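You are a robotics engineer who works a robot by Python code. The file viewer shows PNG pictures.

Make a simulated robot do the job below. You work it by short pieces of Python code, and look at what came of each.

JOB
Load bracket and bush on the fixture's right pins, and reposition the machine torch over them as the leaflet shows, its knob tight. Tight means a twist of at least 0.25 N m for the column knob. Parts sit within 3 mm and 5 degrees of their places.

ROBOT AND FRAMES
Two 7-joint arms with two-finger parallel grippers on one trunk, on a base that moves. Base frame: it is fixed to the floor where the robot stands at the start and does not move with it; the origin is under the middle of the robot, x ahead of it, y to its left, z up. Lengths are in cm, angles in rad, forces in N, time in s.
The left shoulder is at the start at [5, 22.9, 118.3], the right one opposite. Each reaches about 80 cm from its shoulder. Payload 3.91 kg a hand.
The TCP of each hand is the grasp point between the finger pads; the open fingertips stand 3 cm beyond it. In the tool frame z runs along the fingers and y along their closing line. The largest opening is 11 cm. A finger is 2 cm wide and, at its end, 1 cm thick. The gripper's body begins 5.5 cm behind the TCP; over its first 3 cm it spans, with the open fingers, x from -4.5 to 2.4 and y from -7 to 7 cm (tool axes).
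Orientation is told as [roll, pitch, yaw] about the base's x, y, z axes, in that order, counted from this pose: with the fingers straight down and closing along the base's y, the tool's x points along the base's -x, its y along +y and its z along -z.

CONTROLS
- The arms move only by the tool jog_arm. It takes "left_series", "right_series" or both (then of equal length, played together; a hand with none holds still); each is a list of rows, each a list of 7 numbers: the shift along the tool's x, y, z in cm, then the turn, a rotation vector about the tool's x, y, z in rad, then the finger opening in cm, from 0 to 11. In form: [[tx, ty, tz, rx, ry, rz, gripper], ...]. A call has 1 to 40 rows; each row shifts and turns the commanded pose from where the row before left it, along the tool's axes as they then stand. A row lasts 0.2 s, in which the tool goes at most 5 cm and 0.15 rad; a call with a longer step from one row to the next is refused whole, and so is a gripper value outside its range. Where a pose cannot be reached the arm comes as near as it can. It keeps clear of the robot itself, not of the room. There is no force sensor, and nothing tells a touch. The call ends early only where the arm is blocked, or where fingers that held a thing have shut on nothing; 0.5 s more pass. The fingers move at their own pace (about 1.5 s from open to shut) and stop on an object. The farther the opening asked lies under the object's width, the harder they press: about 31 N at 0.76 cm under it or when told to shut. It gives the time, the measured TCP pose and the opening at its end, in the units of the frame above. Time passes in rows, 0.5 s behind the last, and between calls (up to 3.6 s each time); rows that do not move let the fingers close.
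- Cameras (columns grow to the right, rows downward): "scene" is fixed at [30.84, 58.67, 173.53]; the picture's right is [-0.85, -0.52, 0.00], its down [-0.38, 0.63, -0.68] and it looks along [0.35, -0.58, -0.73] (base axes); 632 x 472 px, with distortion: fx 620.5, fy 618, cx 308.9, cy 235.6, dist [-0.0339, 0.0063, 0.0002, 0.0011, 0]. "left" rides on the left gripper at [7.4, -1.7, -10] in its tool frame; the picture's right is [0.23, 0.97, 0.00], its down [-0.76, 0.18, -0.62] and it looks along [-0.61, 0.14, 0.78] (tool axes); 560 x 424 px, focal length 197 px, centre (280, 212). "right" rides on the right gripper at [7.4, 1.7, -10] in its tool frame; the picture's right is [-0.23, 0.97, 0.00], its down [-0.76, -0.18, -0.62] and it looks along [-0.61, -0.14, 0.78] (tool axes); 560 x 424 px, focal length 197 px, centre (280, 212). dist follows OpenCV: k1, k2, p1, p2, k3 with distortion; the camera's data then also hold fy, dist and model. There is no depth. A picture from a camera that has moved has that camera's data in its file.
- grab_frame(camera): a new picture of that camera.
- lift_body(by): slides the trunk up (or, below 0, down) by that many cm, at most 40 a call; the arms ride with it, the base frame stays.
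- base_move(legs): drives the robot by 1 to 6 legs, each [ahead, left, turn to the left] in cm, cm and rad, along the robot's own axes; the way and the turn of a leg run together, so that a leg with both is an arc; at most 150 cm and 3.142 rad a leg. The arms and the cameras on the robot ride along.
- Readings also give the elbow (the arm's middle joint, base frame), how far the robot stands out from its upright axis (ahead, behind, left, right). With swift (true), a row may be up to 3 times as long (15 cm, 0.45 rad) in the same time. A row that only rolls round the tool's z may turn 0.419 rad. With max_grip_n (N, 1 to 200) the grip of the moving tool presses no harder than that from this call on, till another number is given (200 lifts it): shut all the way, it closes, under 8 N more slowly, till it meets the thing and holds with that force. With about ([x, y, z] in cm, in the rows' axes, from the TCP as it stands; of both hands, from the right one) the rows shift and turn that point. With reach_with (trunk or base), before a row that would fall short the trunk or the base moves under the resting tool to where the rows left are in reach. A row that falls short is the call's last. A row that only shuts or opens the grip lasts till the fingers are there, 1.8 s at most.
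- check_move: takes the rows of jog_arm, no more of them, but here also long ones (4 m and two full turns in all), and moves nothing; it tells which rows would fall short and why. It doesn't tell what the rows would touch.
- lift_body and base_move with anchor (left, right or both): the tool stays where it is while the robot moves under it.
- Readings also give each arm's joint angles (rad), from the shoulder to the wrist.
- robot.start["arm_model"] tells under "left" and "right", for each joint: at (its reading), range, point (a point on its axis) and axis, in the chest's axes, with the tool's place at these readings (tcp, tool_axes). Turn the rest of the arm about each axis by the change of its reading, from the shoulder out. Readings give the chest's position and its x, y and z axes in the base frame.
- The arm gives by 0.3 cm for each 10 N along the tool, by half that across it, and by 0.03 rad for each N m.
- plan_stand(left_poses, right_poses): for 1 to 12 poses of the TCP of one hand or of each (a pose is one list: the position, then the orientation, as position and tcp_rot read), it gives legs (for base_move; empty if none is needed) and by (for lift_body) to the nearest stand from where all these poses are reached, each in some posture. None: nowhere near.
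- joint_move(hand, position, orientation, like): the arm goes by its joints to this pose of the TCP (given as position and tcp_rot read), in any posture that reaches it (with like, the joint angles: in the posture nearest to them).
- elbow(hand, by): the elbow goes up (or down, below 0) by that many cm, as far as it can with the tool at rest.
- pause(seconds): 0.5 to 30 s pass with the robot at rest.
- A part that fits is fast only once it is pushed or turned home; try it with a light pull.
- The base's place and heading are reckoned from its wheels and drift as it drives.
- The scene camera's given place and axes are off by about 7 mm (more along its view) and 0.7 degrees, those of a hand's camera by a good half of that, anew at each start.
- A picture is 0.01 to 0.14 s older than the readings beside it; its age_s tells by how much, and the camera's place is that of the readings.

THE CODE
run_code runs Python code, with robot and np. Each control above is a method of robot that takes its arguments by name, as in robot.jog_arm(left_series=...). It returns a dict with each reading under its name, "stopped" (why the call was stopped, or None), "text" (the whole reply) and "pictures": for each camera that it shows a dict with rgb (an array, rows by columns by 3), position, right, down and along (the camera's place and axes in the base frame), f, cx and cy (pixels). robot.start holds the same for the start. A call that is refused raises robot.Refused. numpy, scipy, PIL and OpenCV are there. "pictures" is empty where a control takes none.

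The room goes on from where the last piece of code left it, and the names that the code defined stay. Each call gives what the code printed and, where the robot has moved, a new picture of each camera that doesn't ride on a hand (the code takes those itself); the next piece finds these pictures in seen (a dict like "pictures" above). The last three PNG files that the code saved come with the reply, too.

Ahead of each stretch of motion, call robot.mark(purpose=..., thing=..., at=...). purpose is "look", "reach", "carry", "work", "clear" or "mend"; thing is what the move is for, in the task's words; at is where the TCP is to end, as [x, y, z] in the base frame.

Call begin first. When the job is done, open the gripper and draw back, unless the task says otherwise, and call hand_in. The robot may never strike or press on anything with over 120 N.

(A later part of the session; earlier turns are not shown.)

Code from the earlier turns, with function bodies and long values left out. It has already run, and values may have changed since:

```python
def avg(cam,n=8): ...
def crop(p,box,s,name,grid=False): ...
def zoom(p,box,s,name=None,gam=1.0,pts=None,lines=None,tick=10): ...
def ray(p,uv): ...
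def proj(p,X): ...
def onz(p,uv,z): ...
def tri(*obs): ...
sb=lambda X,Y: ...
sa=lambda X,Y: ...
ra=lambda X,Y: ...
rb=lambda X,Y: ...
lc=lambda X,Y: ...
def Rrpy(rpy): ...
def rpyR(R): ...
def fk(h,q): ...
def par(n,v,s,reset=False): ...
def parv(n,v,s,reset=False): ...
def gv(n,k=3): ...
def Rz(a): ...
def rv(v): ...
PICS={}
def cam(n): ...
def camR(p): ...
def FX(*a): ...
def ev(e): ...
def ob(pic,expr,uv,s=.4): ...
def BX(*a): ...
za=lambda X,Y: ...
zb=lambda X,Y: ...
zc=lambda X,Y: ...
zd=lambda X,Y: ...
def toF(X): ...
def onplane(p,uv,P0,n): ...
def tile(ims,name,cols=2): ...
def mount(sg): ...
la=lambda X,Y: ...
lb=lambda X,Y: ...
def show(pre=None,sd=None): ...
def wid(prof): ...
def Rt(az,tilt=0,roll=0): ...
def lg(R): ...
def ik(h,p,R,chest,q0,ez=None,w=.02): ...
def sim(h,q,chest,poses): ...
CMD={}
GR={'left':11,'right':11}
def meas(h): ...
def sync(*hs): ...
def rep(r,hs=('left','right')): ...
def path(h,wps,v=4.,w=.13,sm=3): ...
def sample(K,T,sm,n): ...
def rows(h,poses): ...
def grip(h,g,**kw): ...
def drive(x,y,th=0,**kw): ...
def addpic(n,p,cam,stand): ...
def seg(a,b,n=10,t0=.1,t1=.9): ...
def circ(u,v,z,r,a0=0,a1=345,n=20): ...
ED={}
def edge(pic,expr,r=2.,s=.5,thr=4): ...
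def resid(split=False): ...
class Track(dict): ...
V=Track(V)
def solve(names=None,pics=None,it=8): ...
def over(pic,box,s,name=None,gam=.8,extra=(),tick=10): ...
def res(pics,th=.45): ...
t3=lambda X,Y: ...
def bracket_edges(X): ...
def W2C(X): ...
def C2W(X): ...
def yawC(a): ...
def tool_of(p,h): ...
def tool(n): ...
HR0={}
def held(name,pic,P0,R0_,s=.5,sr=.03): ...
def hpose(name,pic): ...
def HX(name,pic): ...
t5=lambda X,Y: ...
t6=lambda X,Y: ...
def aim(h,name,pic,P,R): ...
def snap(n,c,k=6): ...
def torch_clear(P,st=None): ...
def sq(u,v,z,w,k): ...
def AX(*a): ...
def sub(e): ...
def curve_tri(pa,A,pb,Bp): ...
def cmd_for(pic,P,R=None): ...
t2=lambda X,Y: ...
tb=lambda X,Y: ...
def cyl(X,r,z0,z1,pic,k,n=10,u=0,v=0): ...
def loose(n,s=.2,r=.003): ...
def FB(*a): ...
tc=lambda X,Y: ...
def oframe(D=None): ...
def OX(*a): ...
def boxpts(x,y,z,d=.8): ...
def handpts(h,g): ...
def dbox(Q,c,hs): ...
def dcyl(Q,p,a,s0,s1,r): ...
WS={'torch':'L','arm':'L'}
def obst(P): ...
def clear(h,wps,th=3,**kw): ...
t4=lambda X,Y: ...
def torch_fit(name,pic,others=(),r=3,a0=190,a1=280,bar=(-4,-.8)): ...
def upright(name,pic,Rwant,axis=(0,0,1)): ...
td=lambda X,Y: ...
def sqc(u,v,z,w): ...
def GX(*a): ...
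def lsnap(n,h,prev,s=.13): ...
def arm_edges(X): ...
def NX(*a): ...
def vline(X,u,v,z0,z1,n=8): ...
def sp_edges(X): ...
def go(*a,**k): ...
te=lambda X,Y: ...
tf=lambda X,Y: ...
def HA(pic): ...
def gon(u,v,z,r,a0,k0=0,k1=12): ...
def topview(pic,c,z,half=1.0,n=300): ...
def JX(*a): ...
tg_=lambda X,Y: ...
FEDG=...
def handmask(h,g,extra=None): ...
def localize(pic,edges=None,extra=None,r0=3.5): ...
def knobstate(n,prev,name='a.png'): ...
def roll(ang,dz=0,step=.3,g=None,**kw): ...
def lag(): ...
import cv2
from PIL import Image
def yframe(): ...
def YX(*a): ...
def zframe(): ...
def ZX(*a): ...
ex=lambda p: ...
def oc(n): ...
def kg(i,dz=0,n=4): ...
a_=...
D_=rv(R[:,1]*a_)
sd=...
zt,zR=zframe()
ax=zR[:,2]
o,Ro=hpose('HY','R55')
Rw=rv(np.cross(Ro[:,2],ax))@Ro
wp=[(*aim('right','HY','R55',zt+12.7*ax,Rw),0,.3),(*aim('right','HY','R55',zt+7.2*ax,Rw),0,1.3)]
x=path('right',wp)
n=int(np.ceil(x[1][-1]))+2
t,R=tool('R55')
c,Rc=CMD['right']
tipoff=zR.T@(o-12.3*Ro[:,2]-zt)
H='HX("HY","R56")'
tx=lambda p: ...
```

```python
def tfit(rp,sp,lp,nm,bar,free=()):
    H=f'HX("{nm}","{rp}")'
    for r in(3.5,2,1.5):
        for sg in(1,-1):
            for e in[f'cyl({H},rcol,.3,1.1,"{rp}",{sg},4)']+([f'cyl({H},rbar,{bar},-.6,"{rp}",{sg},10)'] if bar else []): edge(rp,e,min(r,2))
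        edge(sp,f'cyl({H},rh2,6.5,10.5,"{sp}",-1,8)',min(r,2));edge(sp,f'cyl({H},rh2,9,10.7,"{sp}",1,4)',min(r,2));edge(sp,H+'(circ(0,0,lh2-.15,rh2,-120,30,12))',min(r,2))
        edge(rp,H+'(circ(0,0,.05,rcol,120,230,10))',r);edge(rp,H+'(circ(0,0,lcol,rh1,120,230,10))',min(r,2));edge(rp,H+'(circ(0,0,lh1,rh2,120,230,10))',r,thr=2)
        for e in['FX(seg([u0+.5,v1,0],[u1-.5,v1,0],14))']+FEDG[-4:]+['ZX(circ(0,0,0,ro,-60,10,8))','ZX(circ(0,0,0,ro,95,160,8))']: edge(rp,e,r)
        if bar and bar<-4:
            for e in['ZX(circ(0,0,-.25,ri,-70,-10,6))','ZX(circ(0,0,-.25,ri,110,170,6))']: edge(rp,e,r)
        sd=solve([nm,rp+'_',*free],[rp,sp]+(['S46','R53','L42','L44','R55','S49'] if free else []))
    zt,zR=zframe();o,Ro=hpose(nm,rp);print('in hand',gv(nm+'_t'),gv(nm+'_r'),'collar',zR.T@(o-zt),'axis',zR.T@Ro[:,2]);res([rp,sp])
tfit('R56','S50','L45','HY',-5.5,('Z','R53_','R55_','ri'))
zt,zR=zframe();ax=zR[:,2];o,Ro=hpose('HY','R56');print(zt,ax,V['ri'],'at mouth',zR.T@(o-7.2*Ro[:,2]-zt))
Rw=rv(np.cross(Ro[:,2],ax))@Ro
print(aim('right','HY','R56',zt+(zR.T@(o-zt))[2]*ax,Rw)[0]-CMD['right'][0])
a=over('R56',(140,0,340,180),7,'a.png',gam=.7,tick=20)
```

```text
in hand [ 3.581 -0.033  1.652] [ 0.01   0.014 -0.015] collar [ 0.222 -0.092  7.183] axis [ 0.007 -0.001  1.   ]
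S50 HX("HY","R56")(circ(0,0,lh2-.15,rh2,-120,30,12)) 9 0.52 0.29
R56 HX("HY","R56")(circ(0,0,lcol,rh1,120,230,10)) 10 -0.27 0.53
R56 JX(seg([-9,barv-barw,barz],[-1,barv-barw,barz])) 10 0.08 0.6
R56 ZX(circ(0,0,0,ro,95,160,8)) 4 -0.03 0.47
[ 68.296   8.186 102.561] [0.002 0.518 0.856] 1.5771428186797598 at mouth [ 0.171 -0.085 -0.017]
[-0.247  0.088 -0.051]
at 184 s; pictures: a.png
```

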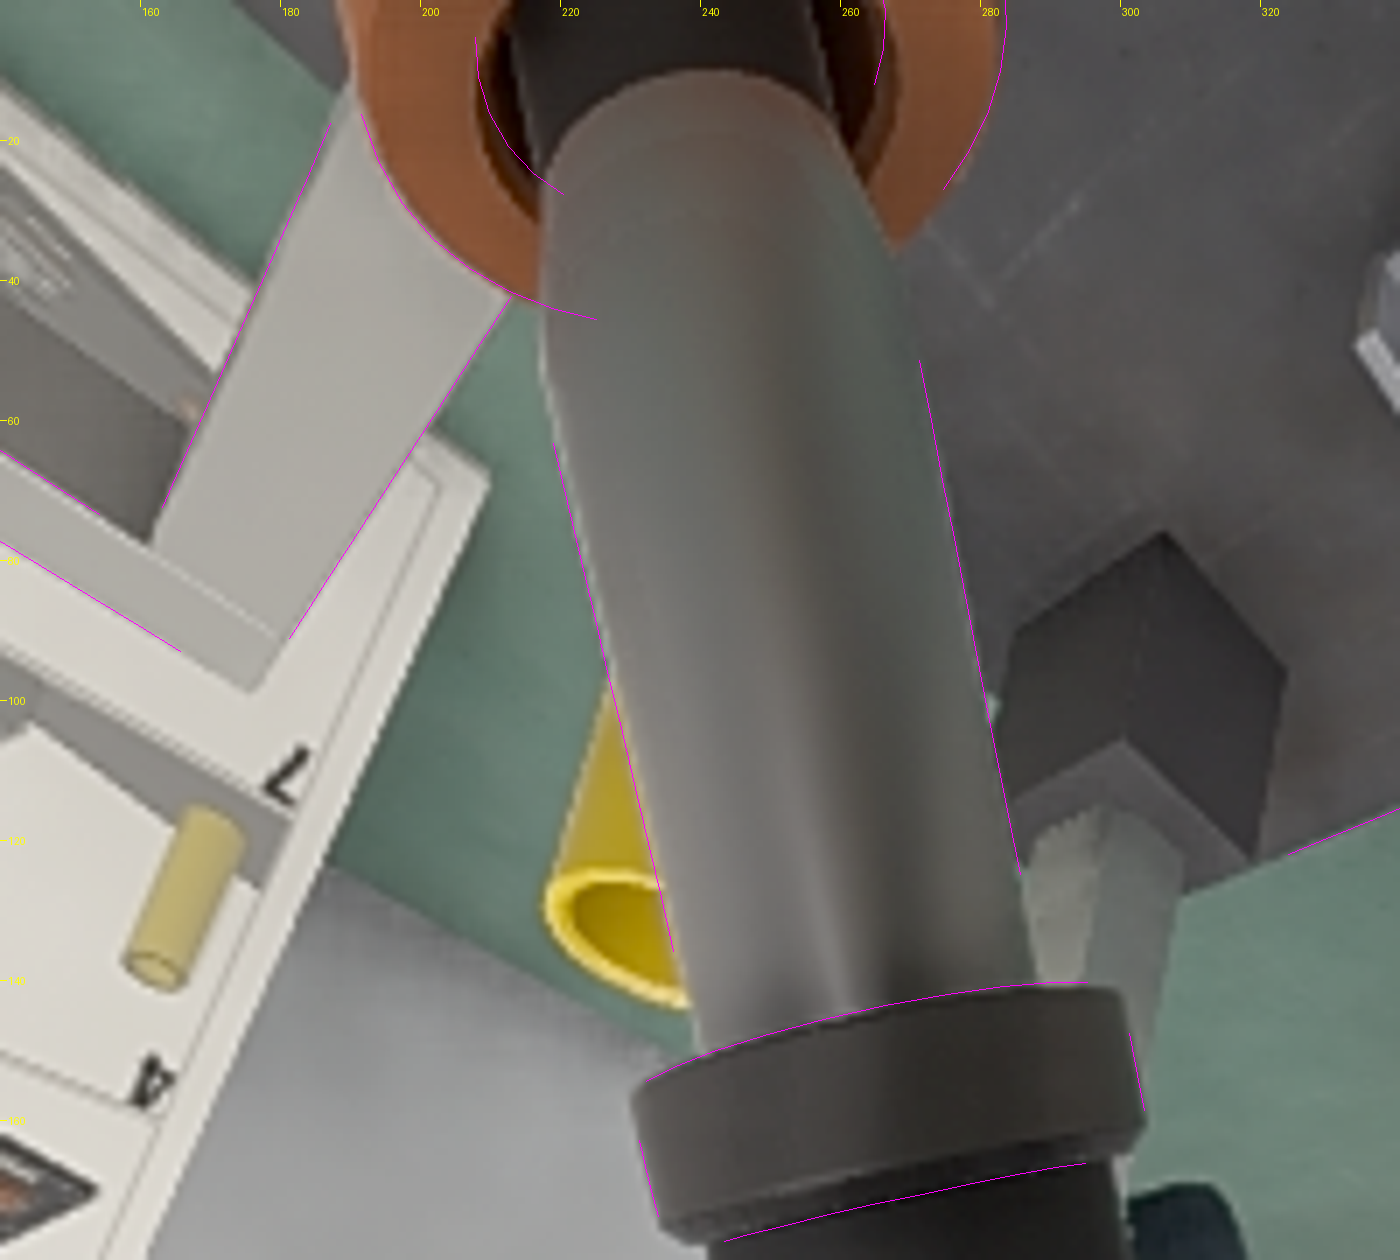

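```python
wp=[(*aim('right','HY','R56',zt+6.5*ax,Rw),0,.7),(*aim('right','HY','R56',zt+1*ax,Rw),0,1.2),(*aim('right','HY','R56',zt-.3*ax,Rw),0,.6)]
clear('right',wp)
go(right=wp)
lsnap('R57','right','R56',.2);snap('S51','scene');lsnap('L46','left','L45',.05);localize('L46')
held('HZ','R57',*hpose('HY','R57'),s=.15,sr=.02)
tfit('R57','S51','L46','HZ',0)
H='HX("HZ","R57")'
tx=lambda p:[f'cyl({H},rn2,-12.3,-8,"{p}",{sg},6)' for sg in(1,-1)]+['ZX(circ(0,0,0,ro))','ZX(circ(0,0,-lo,ro))']
a=over('R57',(80,0,460,280),4,'a.png',gam=.7,tick=20);b=over('S51',(200,170,350,290),8,'b.png',extra=tx('S51'));c_=over('L46',(180,170,300,250),8,'c.png',extra=tx('L46'))
```

```text
0 [ 2.21  0.29 -1.79  2.22 -1.86  1.1  -2.08] 0.0 [ 62. -20. 136.]
4 [ 2.15  0.32 -1.87  2.3  -2.    1.09 -2.  ] 0.0 [ 62. -22. 134.]
8 [ 2.09  0.36 -1.94  2.36 -2.13  1.09 -1.95] 0.0 [ 63. -23. 133.]
9 [ 2.09  0.36 -1.94  2.36 -2.14  1.09 -1.95] 0.0 [ 63. -23. 133.]
10 {('finger', 'arm'): (1.7, 9)}
t 186.6 stopped None base [31.89, 9.61, -0.004] chest [31.87, 9.38, 118.5]
  right [ 68.54  10.34 105.99] [-0.418, -0.624, 1.17] g 3.64 dev [0.15 0.25 0.21] [ 0.017 -0.003 -0.004] 
     q [2.096, 0.363, -1.941, 2.354, -2.142, 1.077, -1.944] el [62.69, -22.85, 132.79]
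L46 n 114 mad 0.29 sd [0.045 0.048 0.046 0.001 0.001 0.002]
in hand [ 3.64  -0.006  1.586] [-0.001  0.011  0.001] collar [-0.002  0.032 -0.008] axis [ 0.002 -0.008  1.   ]
R57 cyl(HX("HZ","R57"),rcol,.3,1.1,"R57",-1,4) 3 -0.61 0.69
S51 cyl(HX("HZ","R57"),rh2,6.5,10.5,"S51",-1,8) 4 1.02 0.32
S51 HX("HZ","R57")(circ(0,0,lh2-.15,rh2,-120,30,12)) 10 -0.13 0.48
R57 HX("HZ","R57")(circ(0,0,.05,rcol,120,230,10)) 6 -0.78 0.41
R57 HX("HZ","R57")(circ(0,0,lcol,rh1,120,230,10)) 8 0.47 0.55
R57 HX("HZ","R57")(circ(0,0,lh1,rh2,120,230,10)) 10 0.14 0.5
R57 JX(seg([-9,barv+barw,barz],[0,barv+barw,barz])) 9 0.06 0.48
R57 ZX(circ(0,0,0,ro,-60,10,8)) 5 0.29 0.76
R57 ZX(circ(0,0,0,ro,95,160,8)) 6 0.14 0.57
at 187 s; pictures: scene, a.png, b.png, c.png
```

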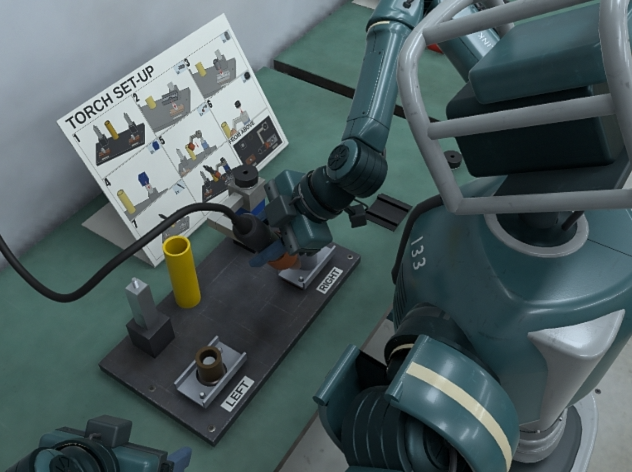

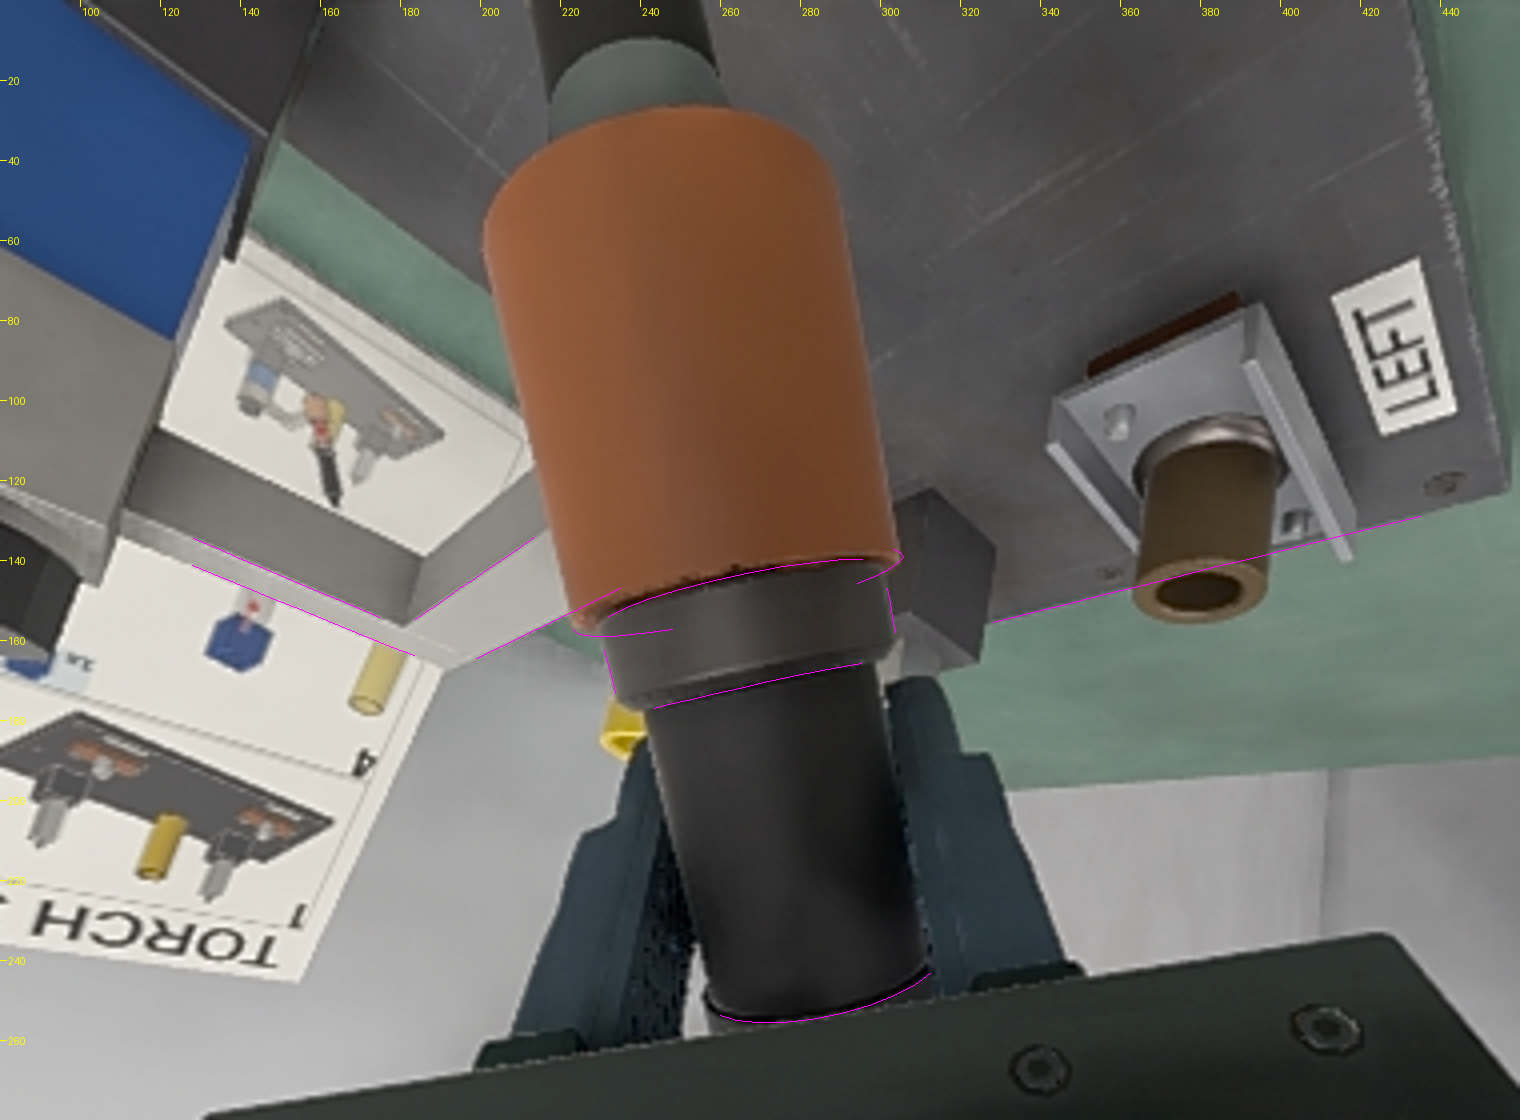

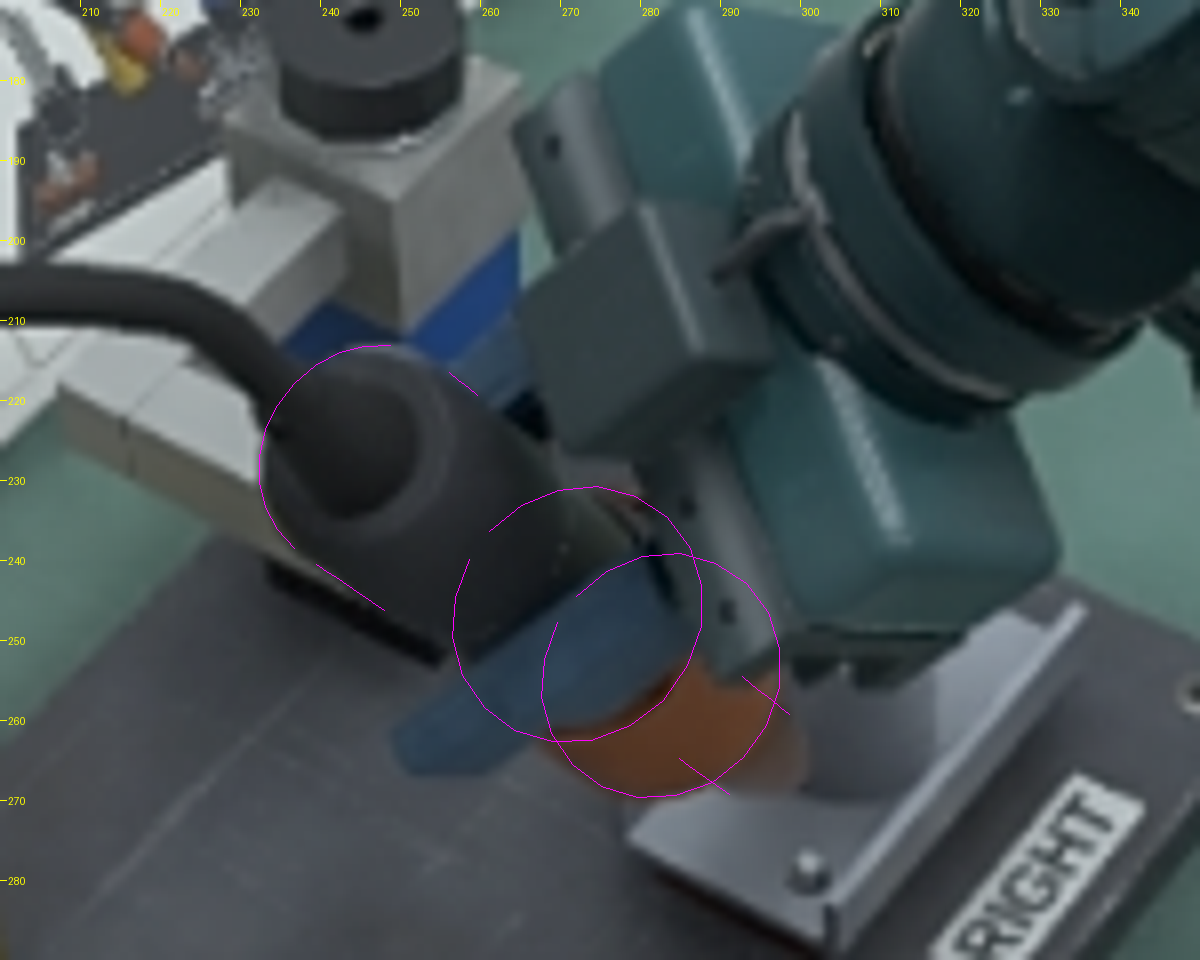

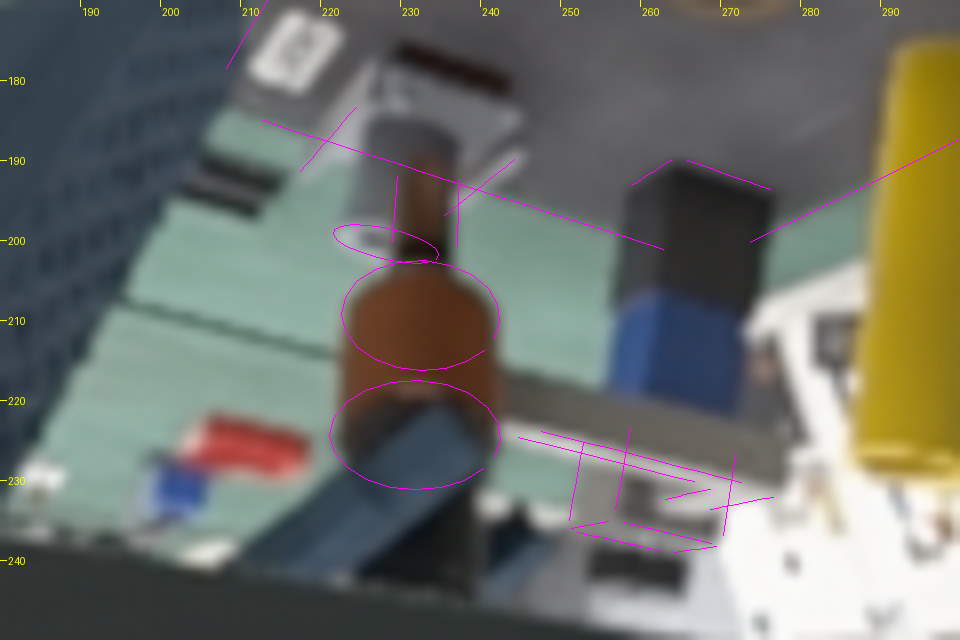

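```python
o0,R0o=oframe()
cands=[(round(float(np.linalg.norm(tool(n)[0]-(o0+4*R0o[:,2]))),1),n) for n in PICS if n[0]=='L' and PICS[n]['cam']=='left']
print(sorted(cands)[:5])
n0=sorted(cands)[0][1]
a=over(n0,(180,0,380,220),4,gam=.6,tick=20,extra=['OX(circ(0,0,-lo,ro))']);b=over('R57',(160,0,360,220),4,gam=.6,tick=20,extra=[H+'(circ(0,0,-lo,ro))']);tile([a,b],'a.png')
tile([zoom(PICS[n0]['p'],(240,110,350,190),8,gam=.6),zoom(PICS['R57']['p'],(210,110,320,190),8,gam=.6)],'b.png')
```

```text
[(0.1, 'L20'), (0.1, 'L21'), (6.7, 'L19'), (6.8, 'L22'), (8.4, 'L29')]
at 187 s; pictures: a.png, b.png
```

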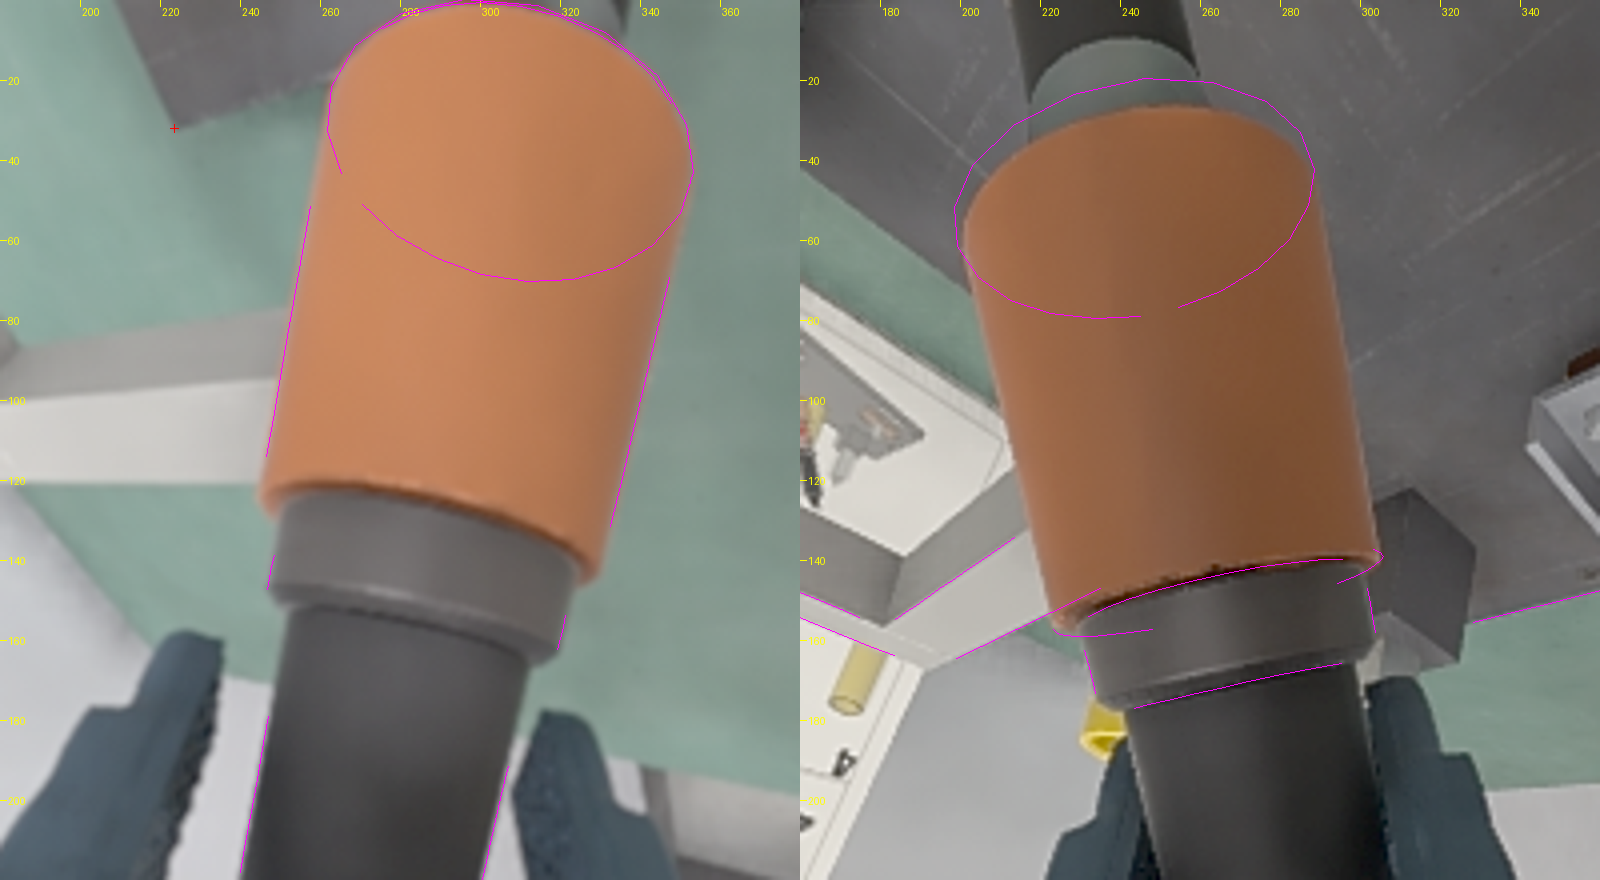

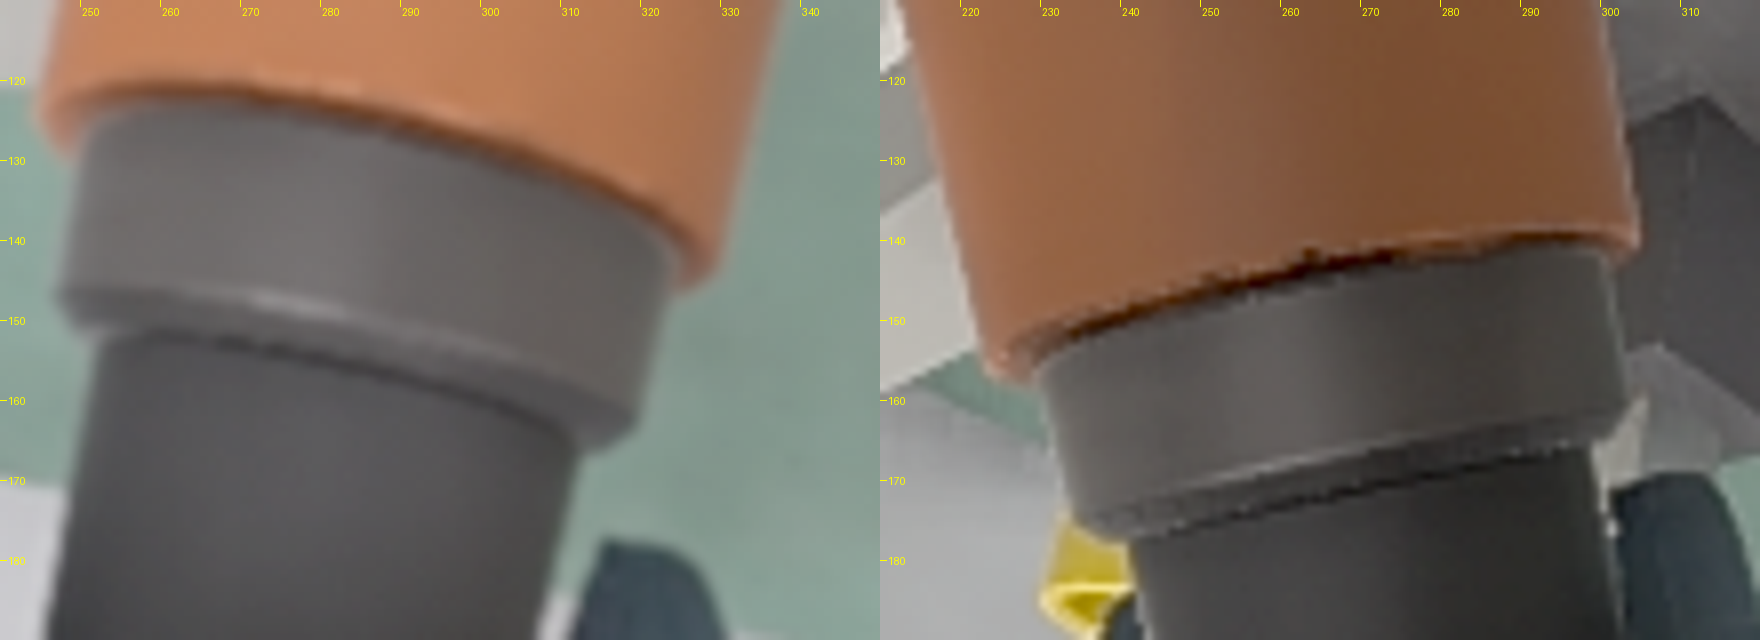

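```python
c,Rc=CMD['right'];axc=Rz(-V['st5_2'])@ax
robot.mark(purpose='work',thing='machine torch',at=[float(x) for x in c+.5*axc])
go(right=[(c+.5*axc,Rc,0,.5)],sm=2)
lsnap('R58','right','R57',.12);snap('S52','scene')
held('HQ','R58',*hpose('HZ','R58'),s=.1,sr=.02)
tfit('R58','S52',None,'HQ',0)
tile([zoom(PICS[n]['p'],(190,10,320,190),6,gam=.6) for n in('R57','R58')],'b.png')
```

```text
t 187.2 stopped None base [31.88, 9.6, -0.006] chest [31.9, 9.33, 118.49]
  right [ 68.56  10.34 105.99] [-0.415, -0.619, 1.166] g 3.64 dev [ 0.17 -0.01 -0.22] [ 0.014  0.001 -0.006] 
     q [2.1, 0.361, -1.939, 2.351, -2.129, 1.075, -1.951] el [62.4, -22.73, 132.57]
in hand [3.665 0.015 1.569] [-0.001 -0.004  0.002] collar [-0.012  0.031 -0.002] axis [ 0.004 -0.007  1.   ]
R58 cyl(HX("HQ","R58"),rcol,.3,1.1,"R58",-1,4) 1 -1.39 0.0
S52 cyl(HX("HQ","R58"),rh2,6.5,10.5,"S52",-1,8) 4 1.04 0.27
S52 HX("HQ","R58")(circ(0,0,lh2-.15,rh2,-120,30,12)) 10 -0.07 0.45
R58 HX("HQ","R58")(circ(0,0,.05,rcol,120,230,10)) 7 -0.45 0.3
R58 HX("HQ","R58")(circ(0,0,lcol,rh1,120,230,10)) 8 0.31 0.43
R58 HX("HQ","R58")(circ(0,0,lh1,rh2,120,230,10)) 10 0.17 0.51
R58 ZX(circ(0,0,0,ro,-60,10,8)) 4 0.4 0.34
R58 ZX(circ(0,0,0,ro,95,160,8)) 4 0.27 0.5
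at 187 s; pictures: scene, b.png
```

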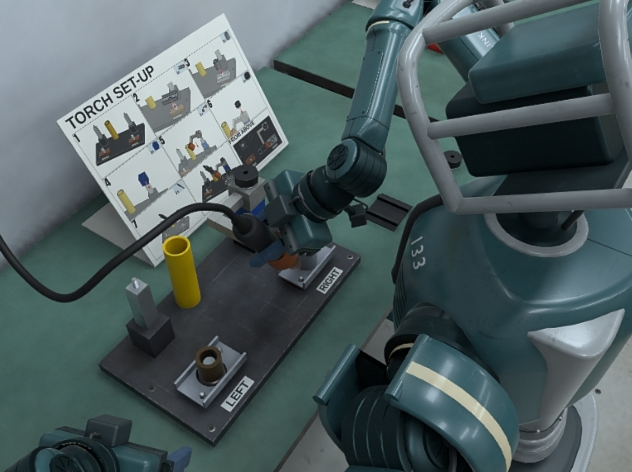

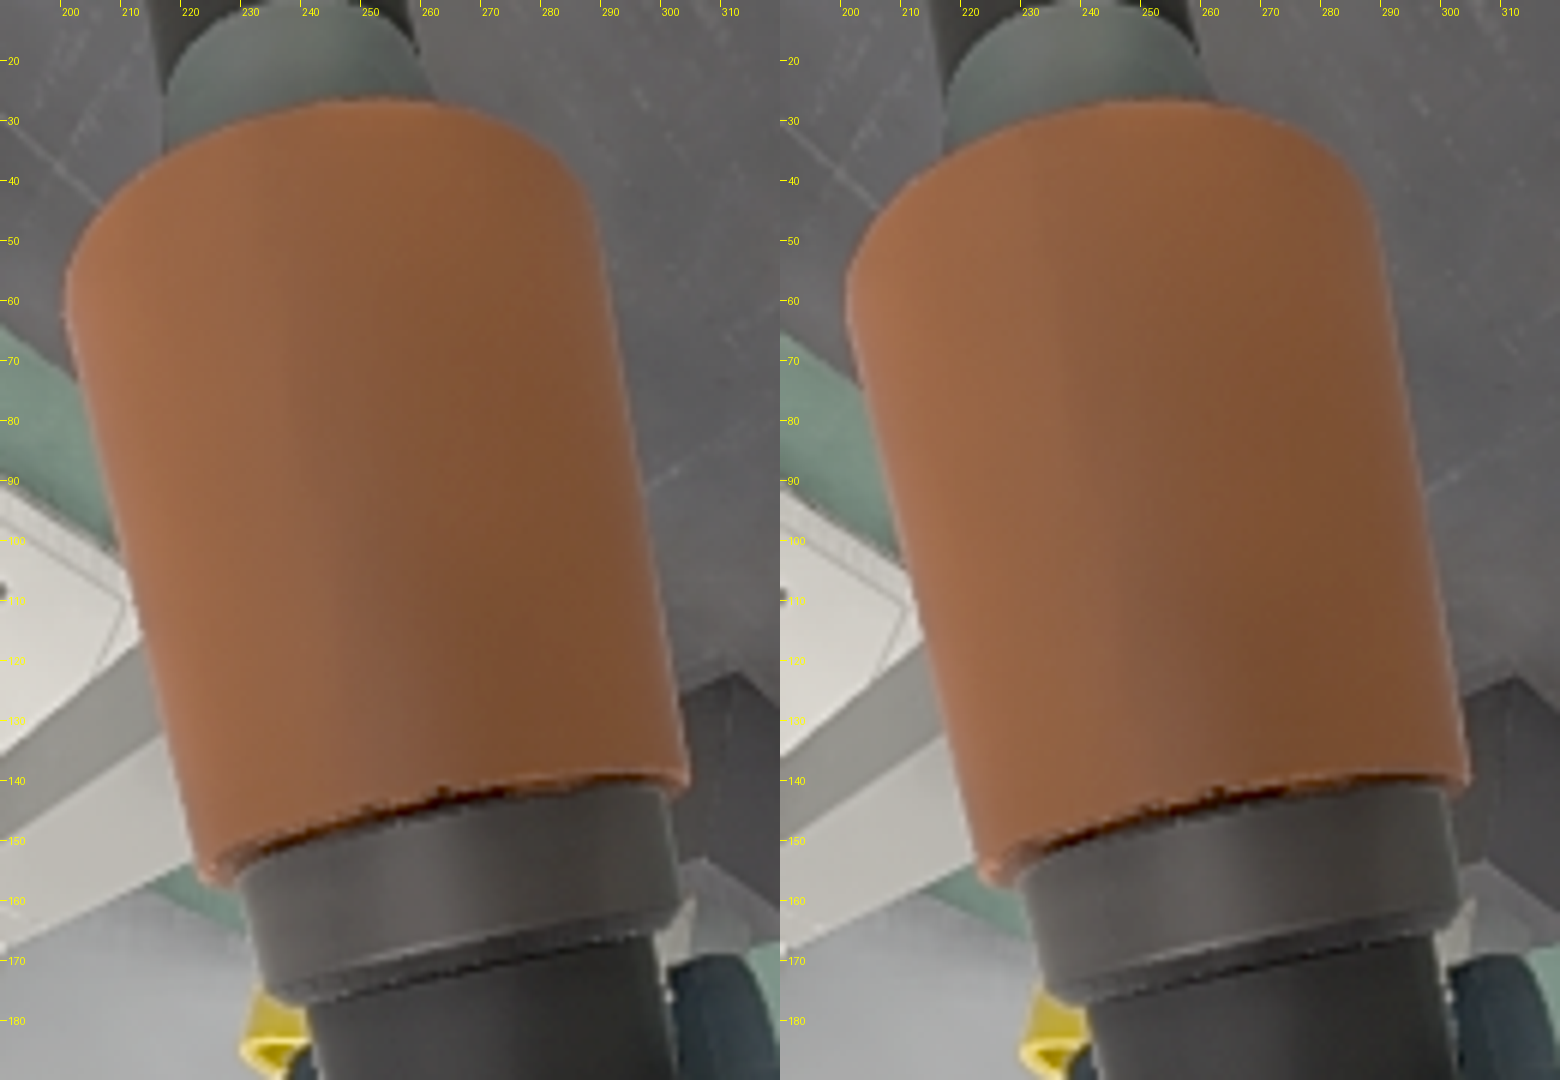

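```python
WS['torch']='R'
c,Rc=CMD['right'];c1=c-.25*axc;end=np.array([60,-4,118.])
wp=[(c1,Rc,6.5,.085),(c1-7.5*Rc[:,2],Rc,7,2.5),(end,Rc,7,3.5)]
g0=GR['right'];GR['right']=3.6;clear('right',wp)
robot.mark(purpose='clear',thing='machine torch',at=[float(x) for x in end])
r=robot.jog_arm(right_series=[[*map(float,Rc.T@(c1-c)),0,0,0,6.5],[0,0,0,0,0,0,6.5]]);CMD['right']=(c1,Rc);GR['right']=6.5;rep(r,['right'])
assert r['right_grip_width']>5.5
go(right=wp[1:])
lsnap('R59','right','R58',.2);snap('S53','scene');lsnap('L47','left','L46',.05);localize('L47');localize('R59')
a=zoom(PICS['S53']['p'],(200,150,370,310),7,'a.png',gam=.8);b=zoom(PICS['R59']['p'],(0,0,560,330),3,'b.png',gam=.8,tick=20);c_=zoom(PICS['L47']['p'],(180,110,340,250),7,'c.png',gam=.8)
```

```text
0 [ 2.11  0.35 -1.94  2.35 -2.11  1.08 -1.96] 0.0 [ 63. -23. 133.]
4 [ 2.16  0.39 -1.9   2.41 -2.05  1.1  -1.96] 0.0 [ 62. -24. 134.]
8 [ 2.97  0.5  -2.27  2.51 -1.33  0.61 -2.39] 1.98 [ 43. -27. 146.]
11 [ 2.97  0.92 -2.16  2.51 -1.12  0.98 -2.75] 2.94 [ 41. -37. 138.]
12 {('finger', 'arm'): (2.2, 1), ('finger', 'torch'): (0.0, 0), ('body', 'torch'): (1.9, 0)}
t 188.5 stopped None base [31.88, 9.61, -0.004] chest [31.85, 9.36, 118.5]
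  right [ 68.55  10.15 105.91] [-0.428, -0.609, 1.176] g 6.53 dev [ 0.16 -0.07 -0.09] [ 0.    -0.005 -0.004] 
     q [2.1, 0.349, -1.943, 2.347, -2.131, 1.086, -1.953] el [62.61, -22.67, 132.75]
NOT MOVED 10 right hand would fall short: row 6, 7, 8, 9, 10 (row 6: joint 4 at its end (1 is at the shoulder); short by 3.1 cm and 0.0 rad; the last pose is in reach with the trunk moved by -5.0 cm; with reach_with the robot looks for a place from which the rows are in reach)
Traceback (most recent call last):
  File "code103", line 8, in <module>
    go(right=wp[1:])
    ~~^^^^^^^^^^^^^^
  File "code63", line 4, in go
    if not ok and not k.get('check'): raise RuntimeError('move not completed')
                                      ^^^^^^^^^^^^^^^^^^^^^^^^^^^^^^^^^^^^^^^^
RuntimeError: move not completed
at 189 s; pictures: scene
```

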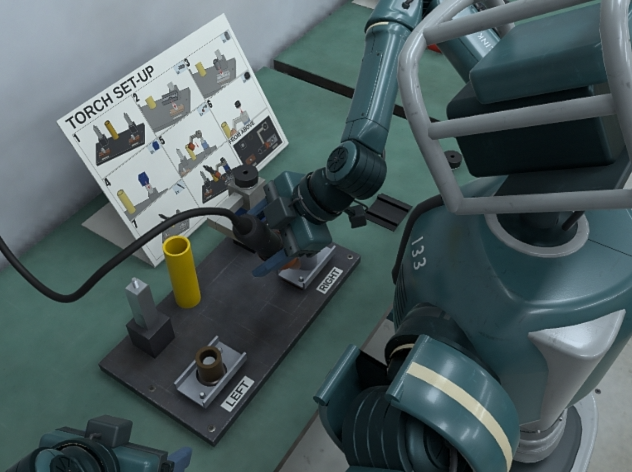

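```python
Re=Rt(65,22);end=np.array([67,-10,118.]);Rm=Rc@rv(lg(Rc.T@Re)*.2)
wp=[(c1-7*Rc[:,2]+[.3,0,.3],Rm,7,2.3),(end,Re,7,3.5)]
clear('right',wp)
robot.mark(purpose='clear',thing='machine torch',at=[float(x) for x in end])
go(right=wp)
lsnap('R59','right','R58',.2);snap('S53','scene');lsnap('L47','left','L46',.05);localize('L47');localize('R59')
a=zoom(PICS['S53']['p'],(200,150,370,310),7,'a.png',gam=.8);b=zoom(PICS['R59']['p'],(0,0,560,330),3,'b.png',gam=.8,tick=20);c_=zoom(PICS['L47']['p'],(180,110,340,250),7,'c.png',gam=.8)
```

```text
0 [ 2.12  0.37 -1.93  2.36 -2.1   1.08 -1.97] 0.0 [ 63. -23. 133.]
4 [ 2.26  0.63 -1.79  2.43 -1.64  1.06 -2.31] 0.0 [ 57. -30. 135.]
8 [ 1.87  1.07 -1.29  2.25 -1.21  1.49 -3.  ] 0.0 [ 52. -40. 124.]
10 [ 1.34  0.92 -0.61  2.16 -1.28  1.9  -3.  ] 0.0 [ 56. -37. 116.]
11 {('finger', 'arm'): (2.4, 0), ('finger', 'torch'): (1.1, 0), ('body', 'torch'): (2.4, 0)}
t 191.8 stopped None base [31.88, 9.61, -0.004] chest [31.84, 9.36, 118.56]
  right [ 66.75 -10.04 117.89] [-0.003, -0.387, 1.129] g 6.85 dev [-0.25 -0.04 -0.11] [ 0.002 -0.004 -0.007] 
     q [1.356, 0.942, -0.641, 2.169, -1.269, 1.873, -3.007] el [55.42, -37.75, 115.95]
L47 n 112 mad 0.27 sd [0.045 0.048 0.046 0.001 0.001 0.002]
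R59 n 176 mad 0.22 sd [0.062 0.059 0.044 0.002 0.001 0.001]
at 192 s; pictures: scene, a.png, b.png, c.png
```

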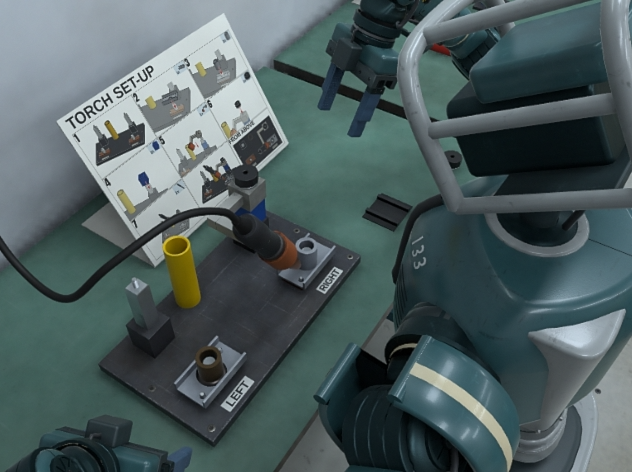

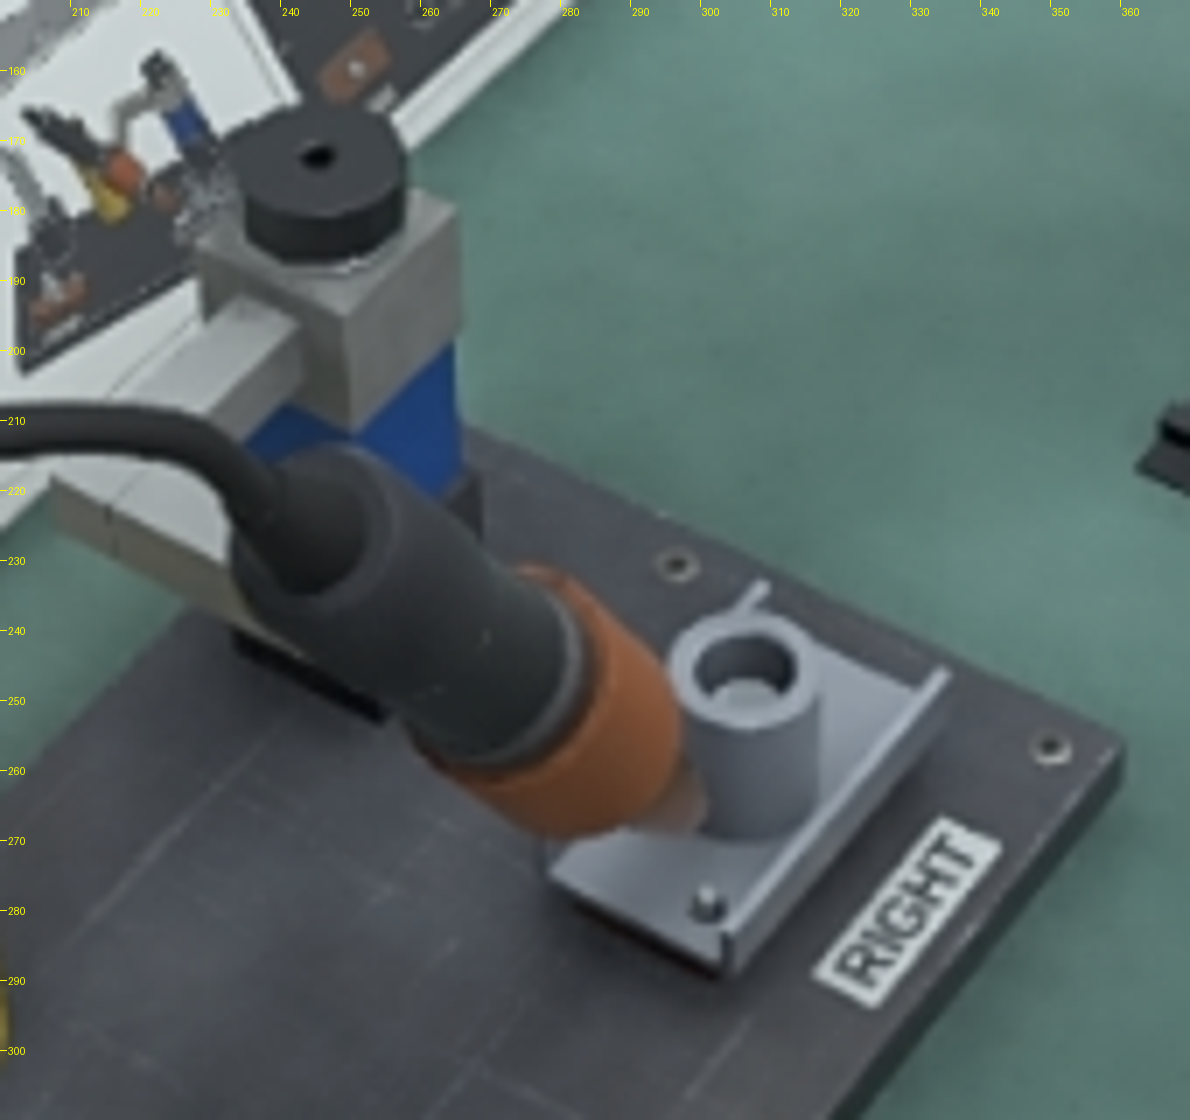

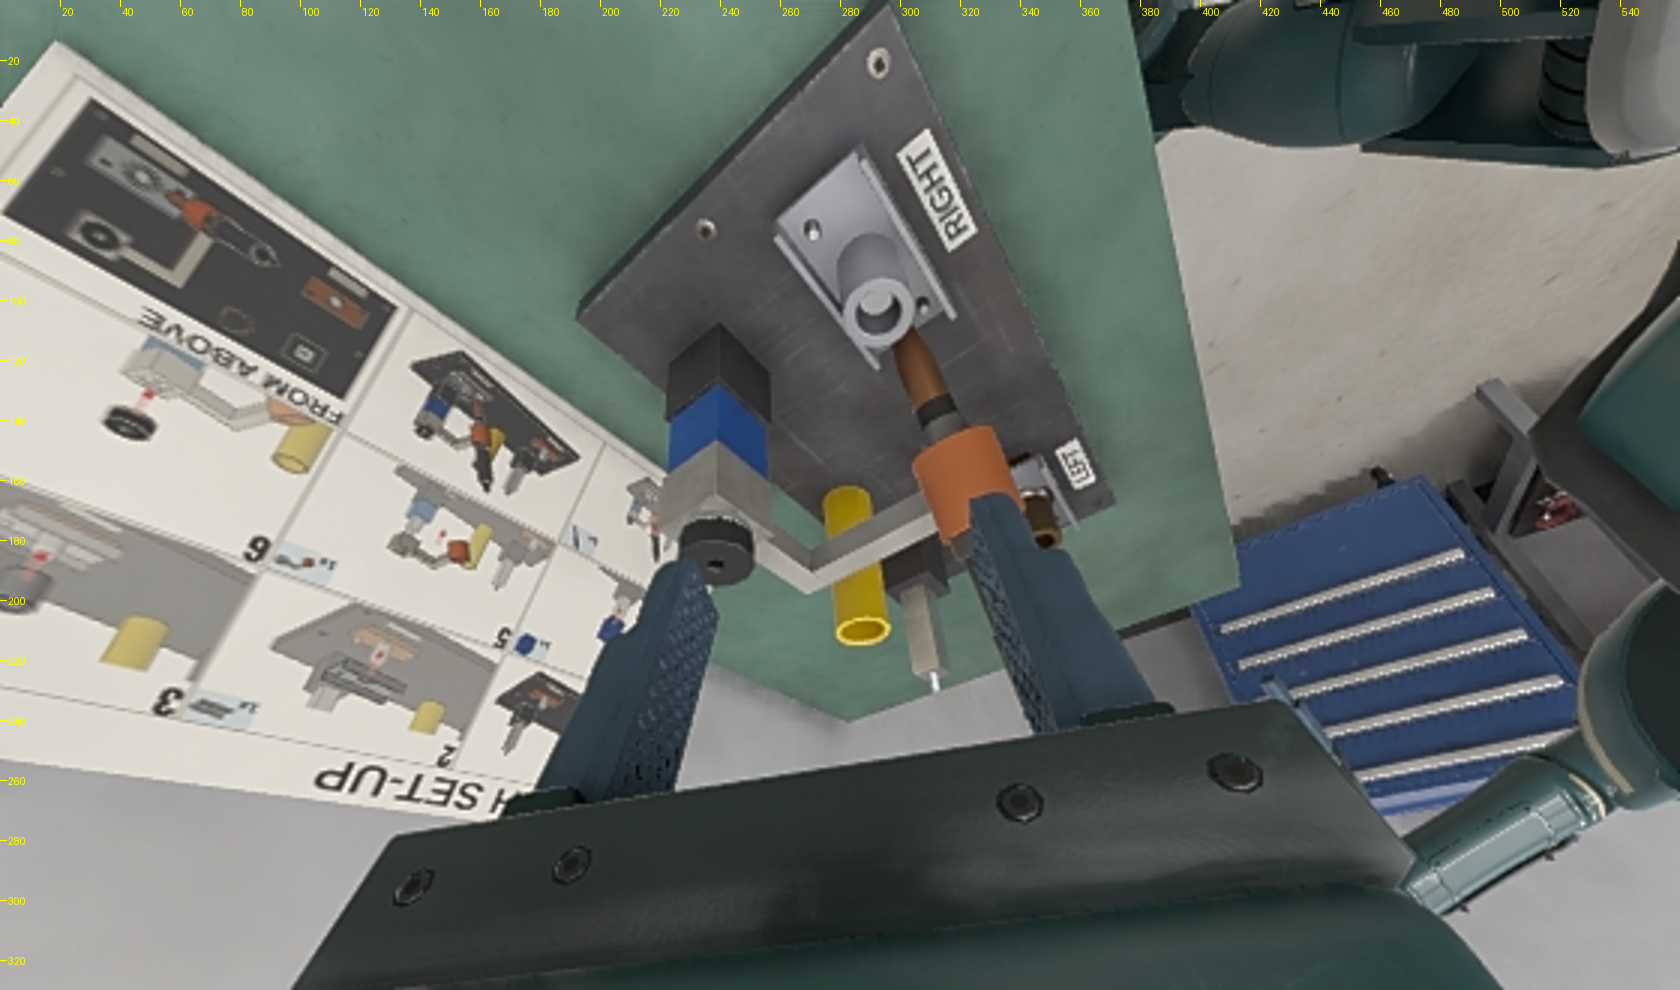

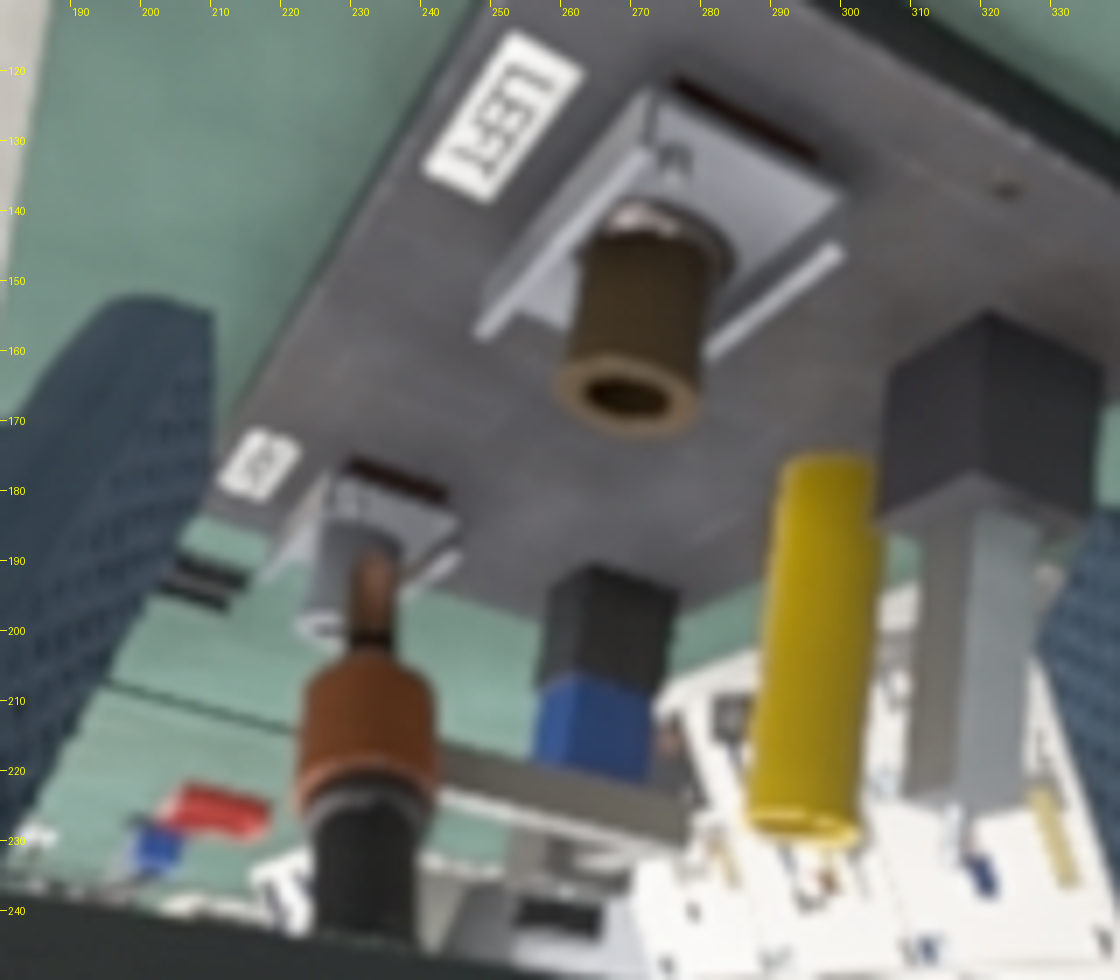

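```python
p0=robot.start['pictures']['scene'];p1=PICS['S53']['p']
Image.fromarray(cv2.resize(np.hstack([np.asarray(p0['rgb']),np.asarray(p1['rgb'])]).astype(np.uint8),None,fx=1.5,fy=1.5,interpolation=cv2.INTER_CUBIC)).save('a.png')
k0=(gv('KF').copy(),V['KFa'])
for i in range(12): edge('R59',f'kg({i})',1.5)
for r in(2,1.3):
    for p in('R59','S53'): edge(p,'FX(circ(Q0,Q1,Q2+uh,uo))',r);edge(p,'FX(circ(Q0,Q1,Q2+uh,ui))',r)
    solve(['Q0','Q1','Q2'],['R59','S53'])
print('bush',gv('Q'),'expected z',V['padh']+V['bt'],'bracket',V['A0'],V['A1'],V['Aa'],'arm',gv('J'),gv('Jr'))
tx=lambda p:[f'cyl(ZX,rn2,-11,-8,"{p}",{sg},6)' for sg in(1,-1)]+[f'cyl(ZX,rh2,6,11,"{p}",{sg},6)' for sg in(1,-1)]+['ZX(circ(0,0,lh2-.15,rh2))']
b=over('R59',(200,35,350,205),6,gam=.7,extra=tx('R59'));c_=over('S53',(210,150,350,300),7,extra=tx('S53'));tile([b,c_],'b.png')
tile([zoom(PICS[n]['p'],(222,155,272,205),14,gam=.5) for n in('S46','S53')],'c.png')
```

```text
bush [0.024 0.026 1.581] expected z 1.504136773076021 bracket -0.06820699540199358 0.04119925562065821 0.0036591640136578773 arm [-0.027 -0.019 -0.069] [ 0.004 -0.004  0.002]
at 192 s; pictures: a.png, b.png, c.png
```

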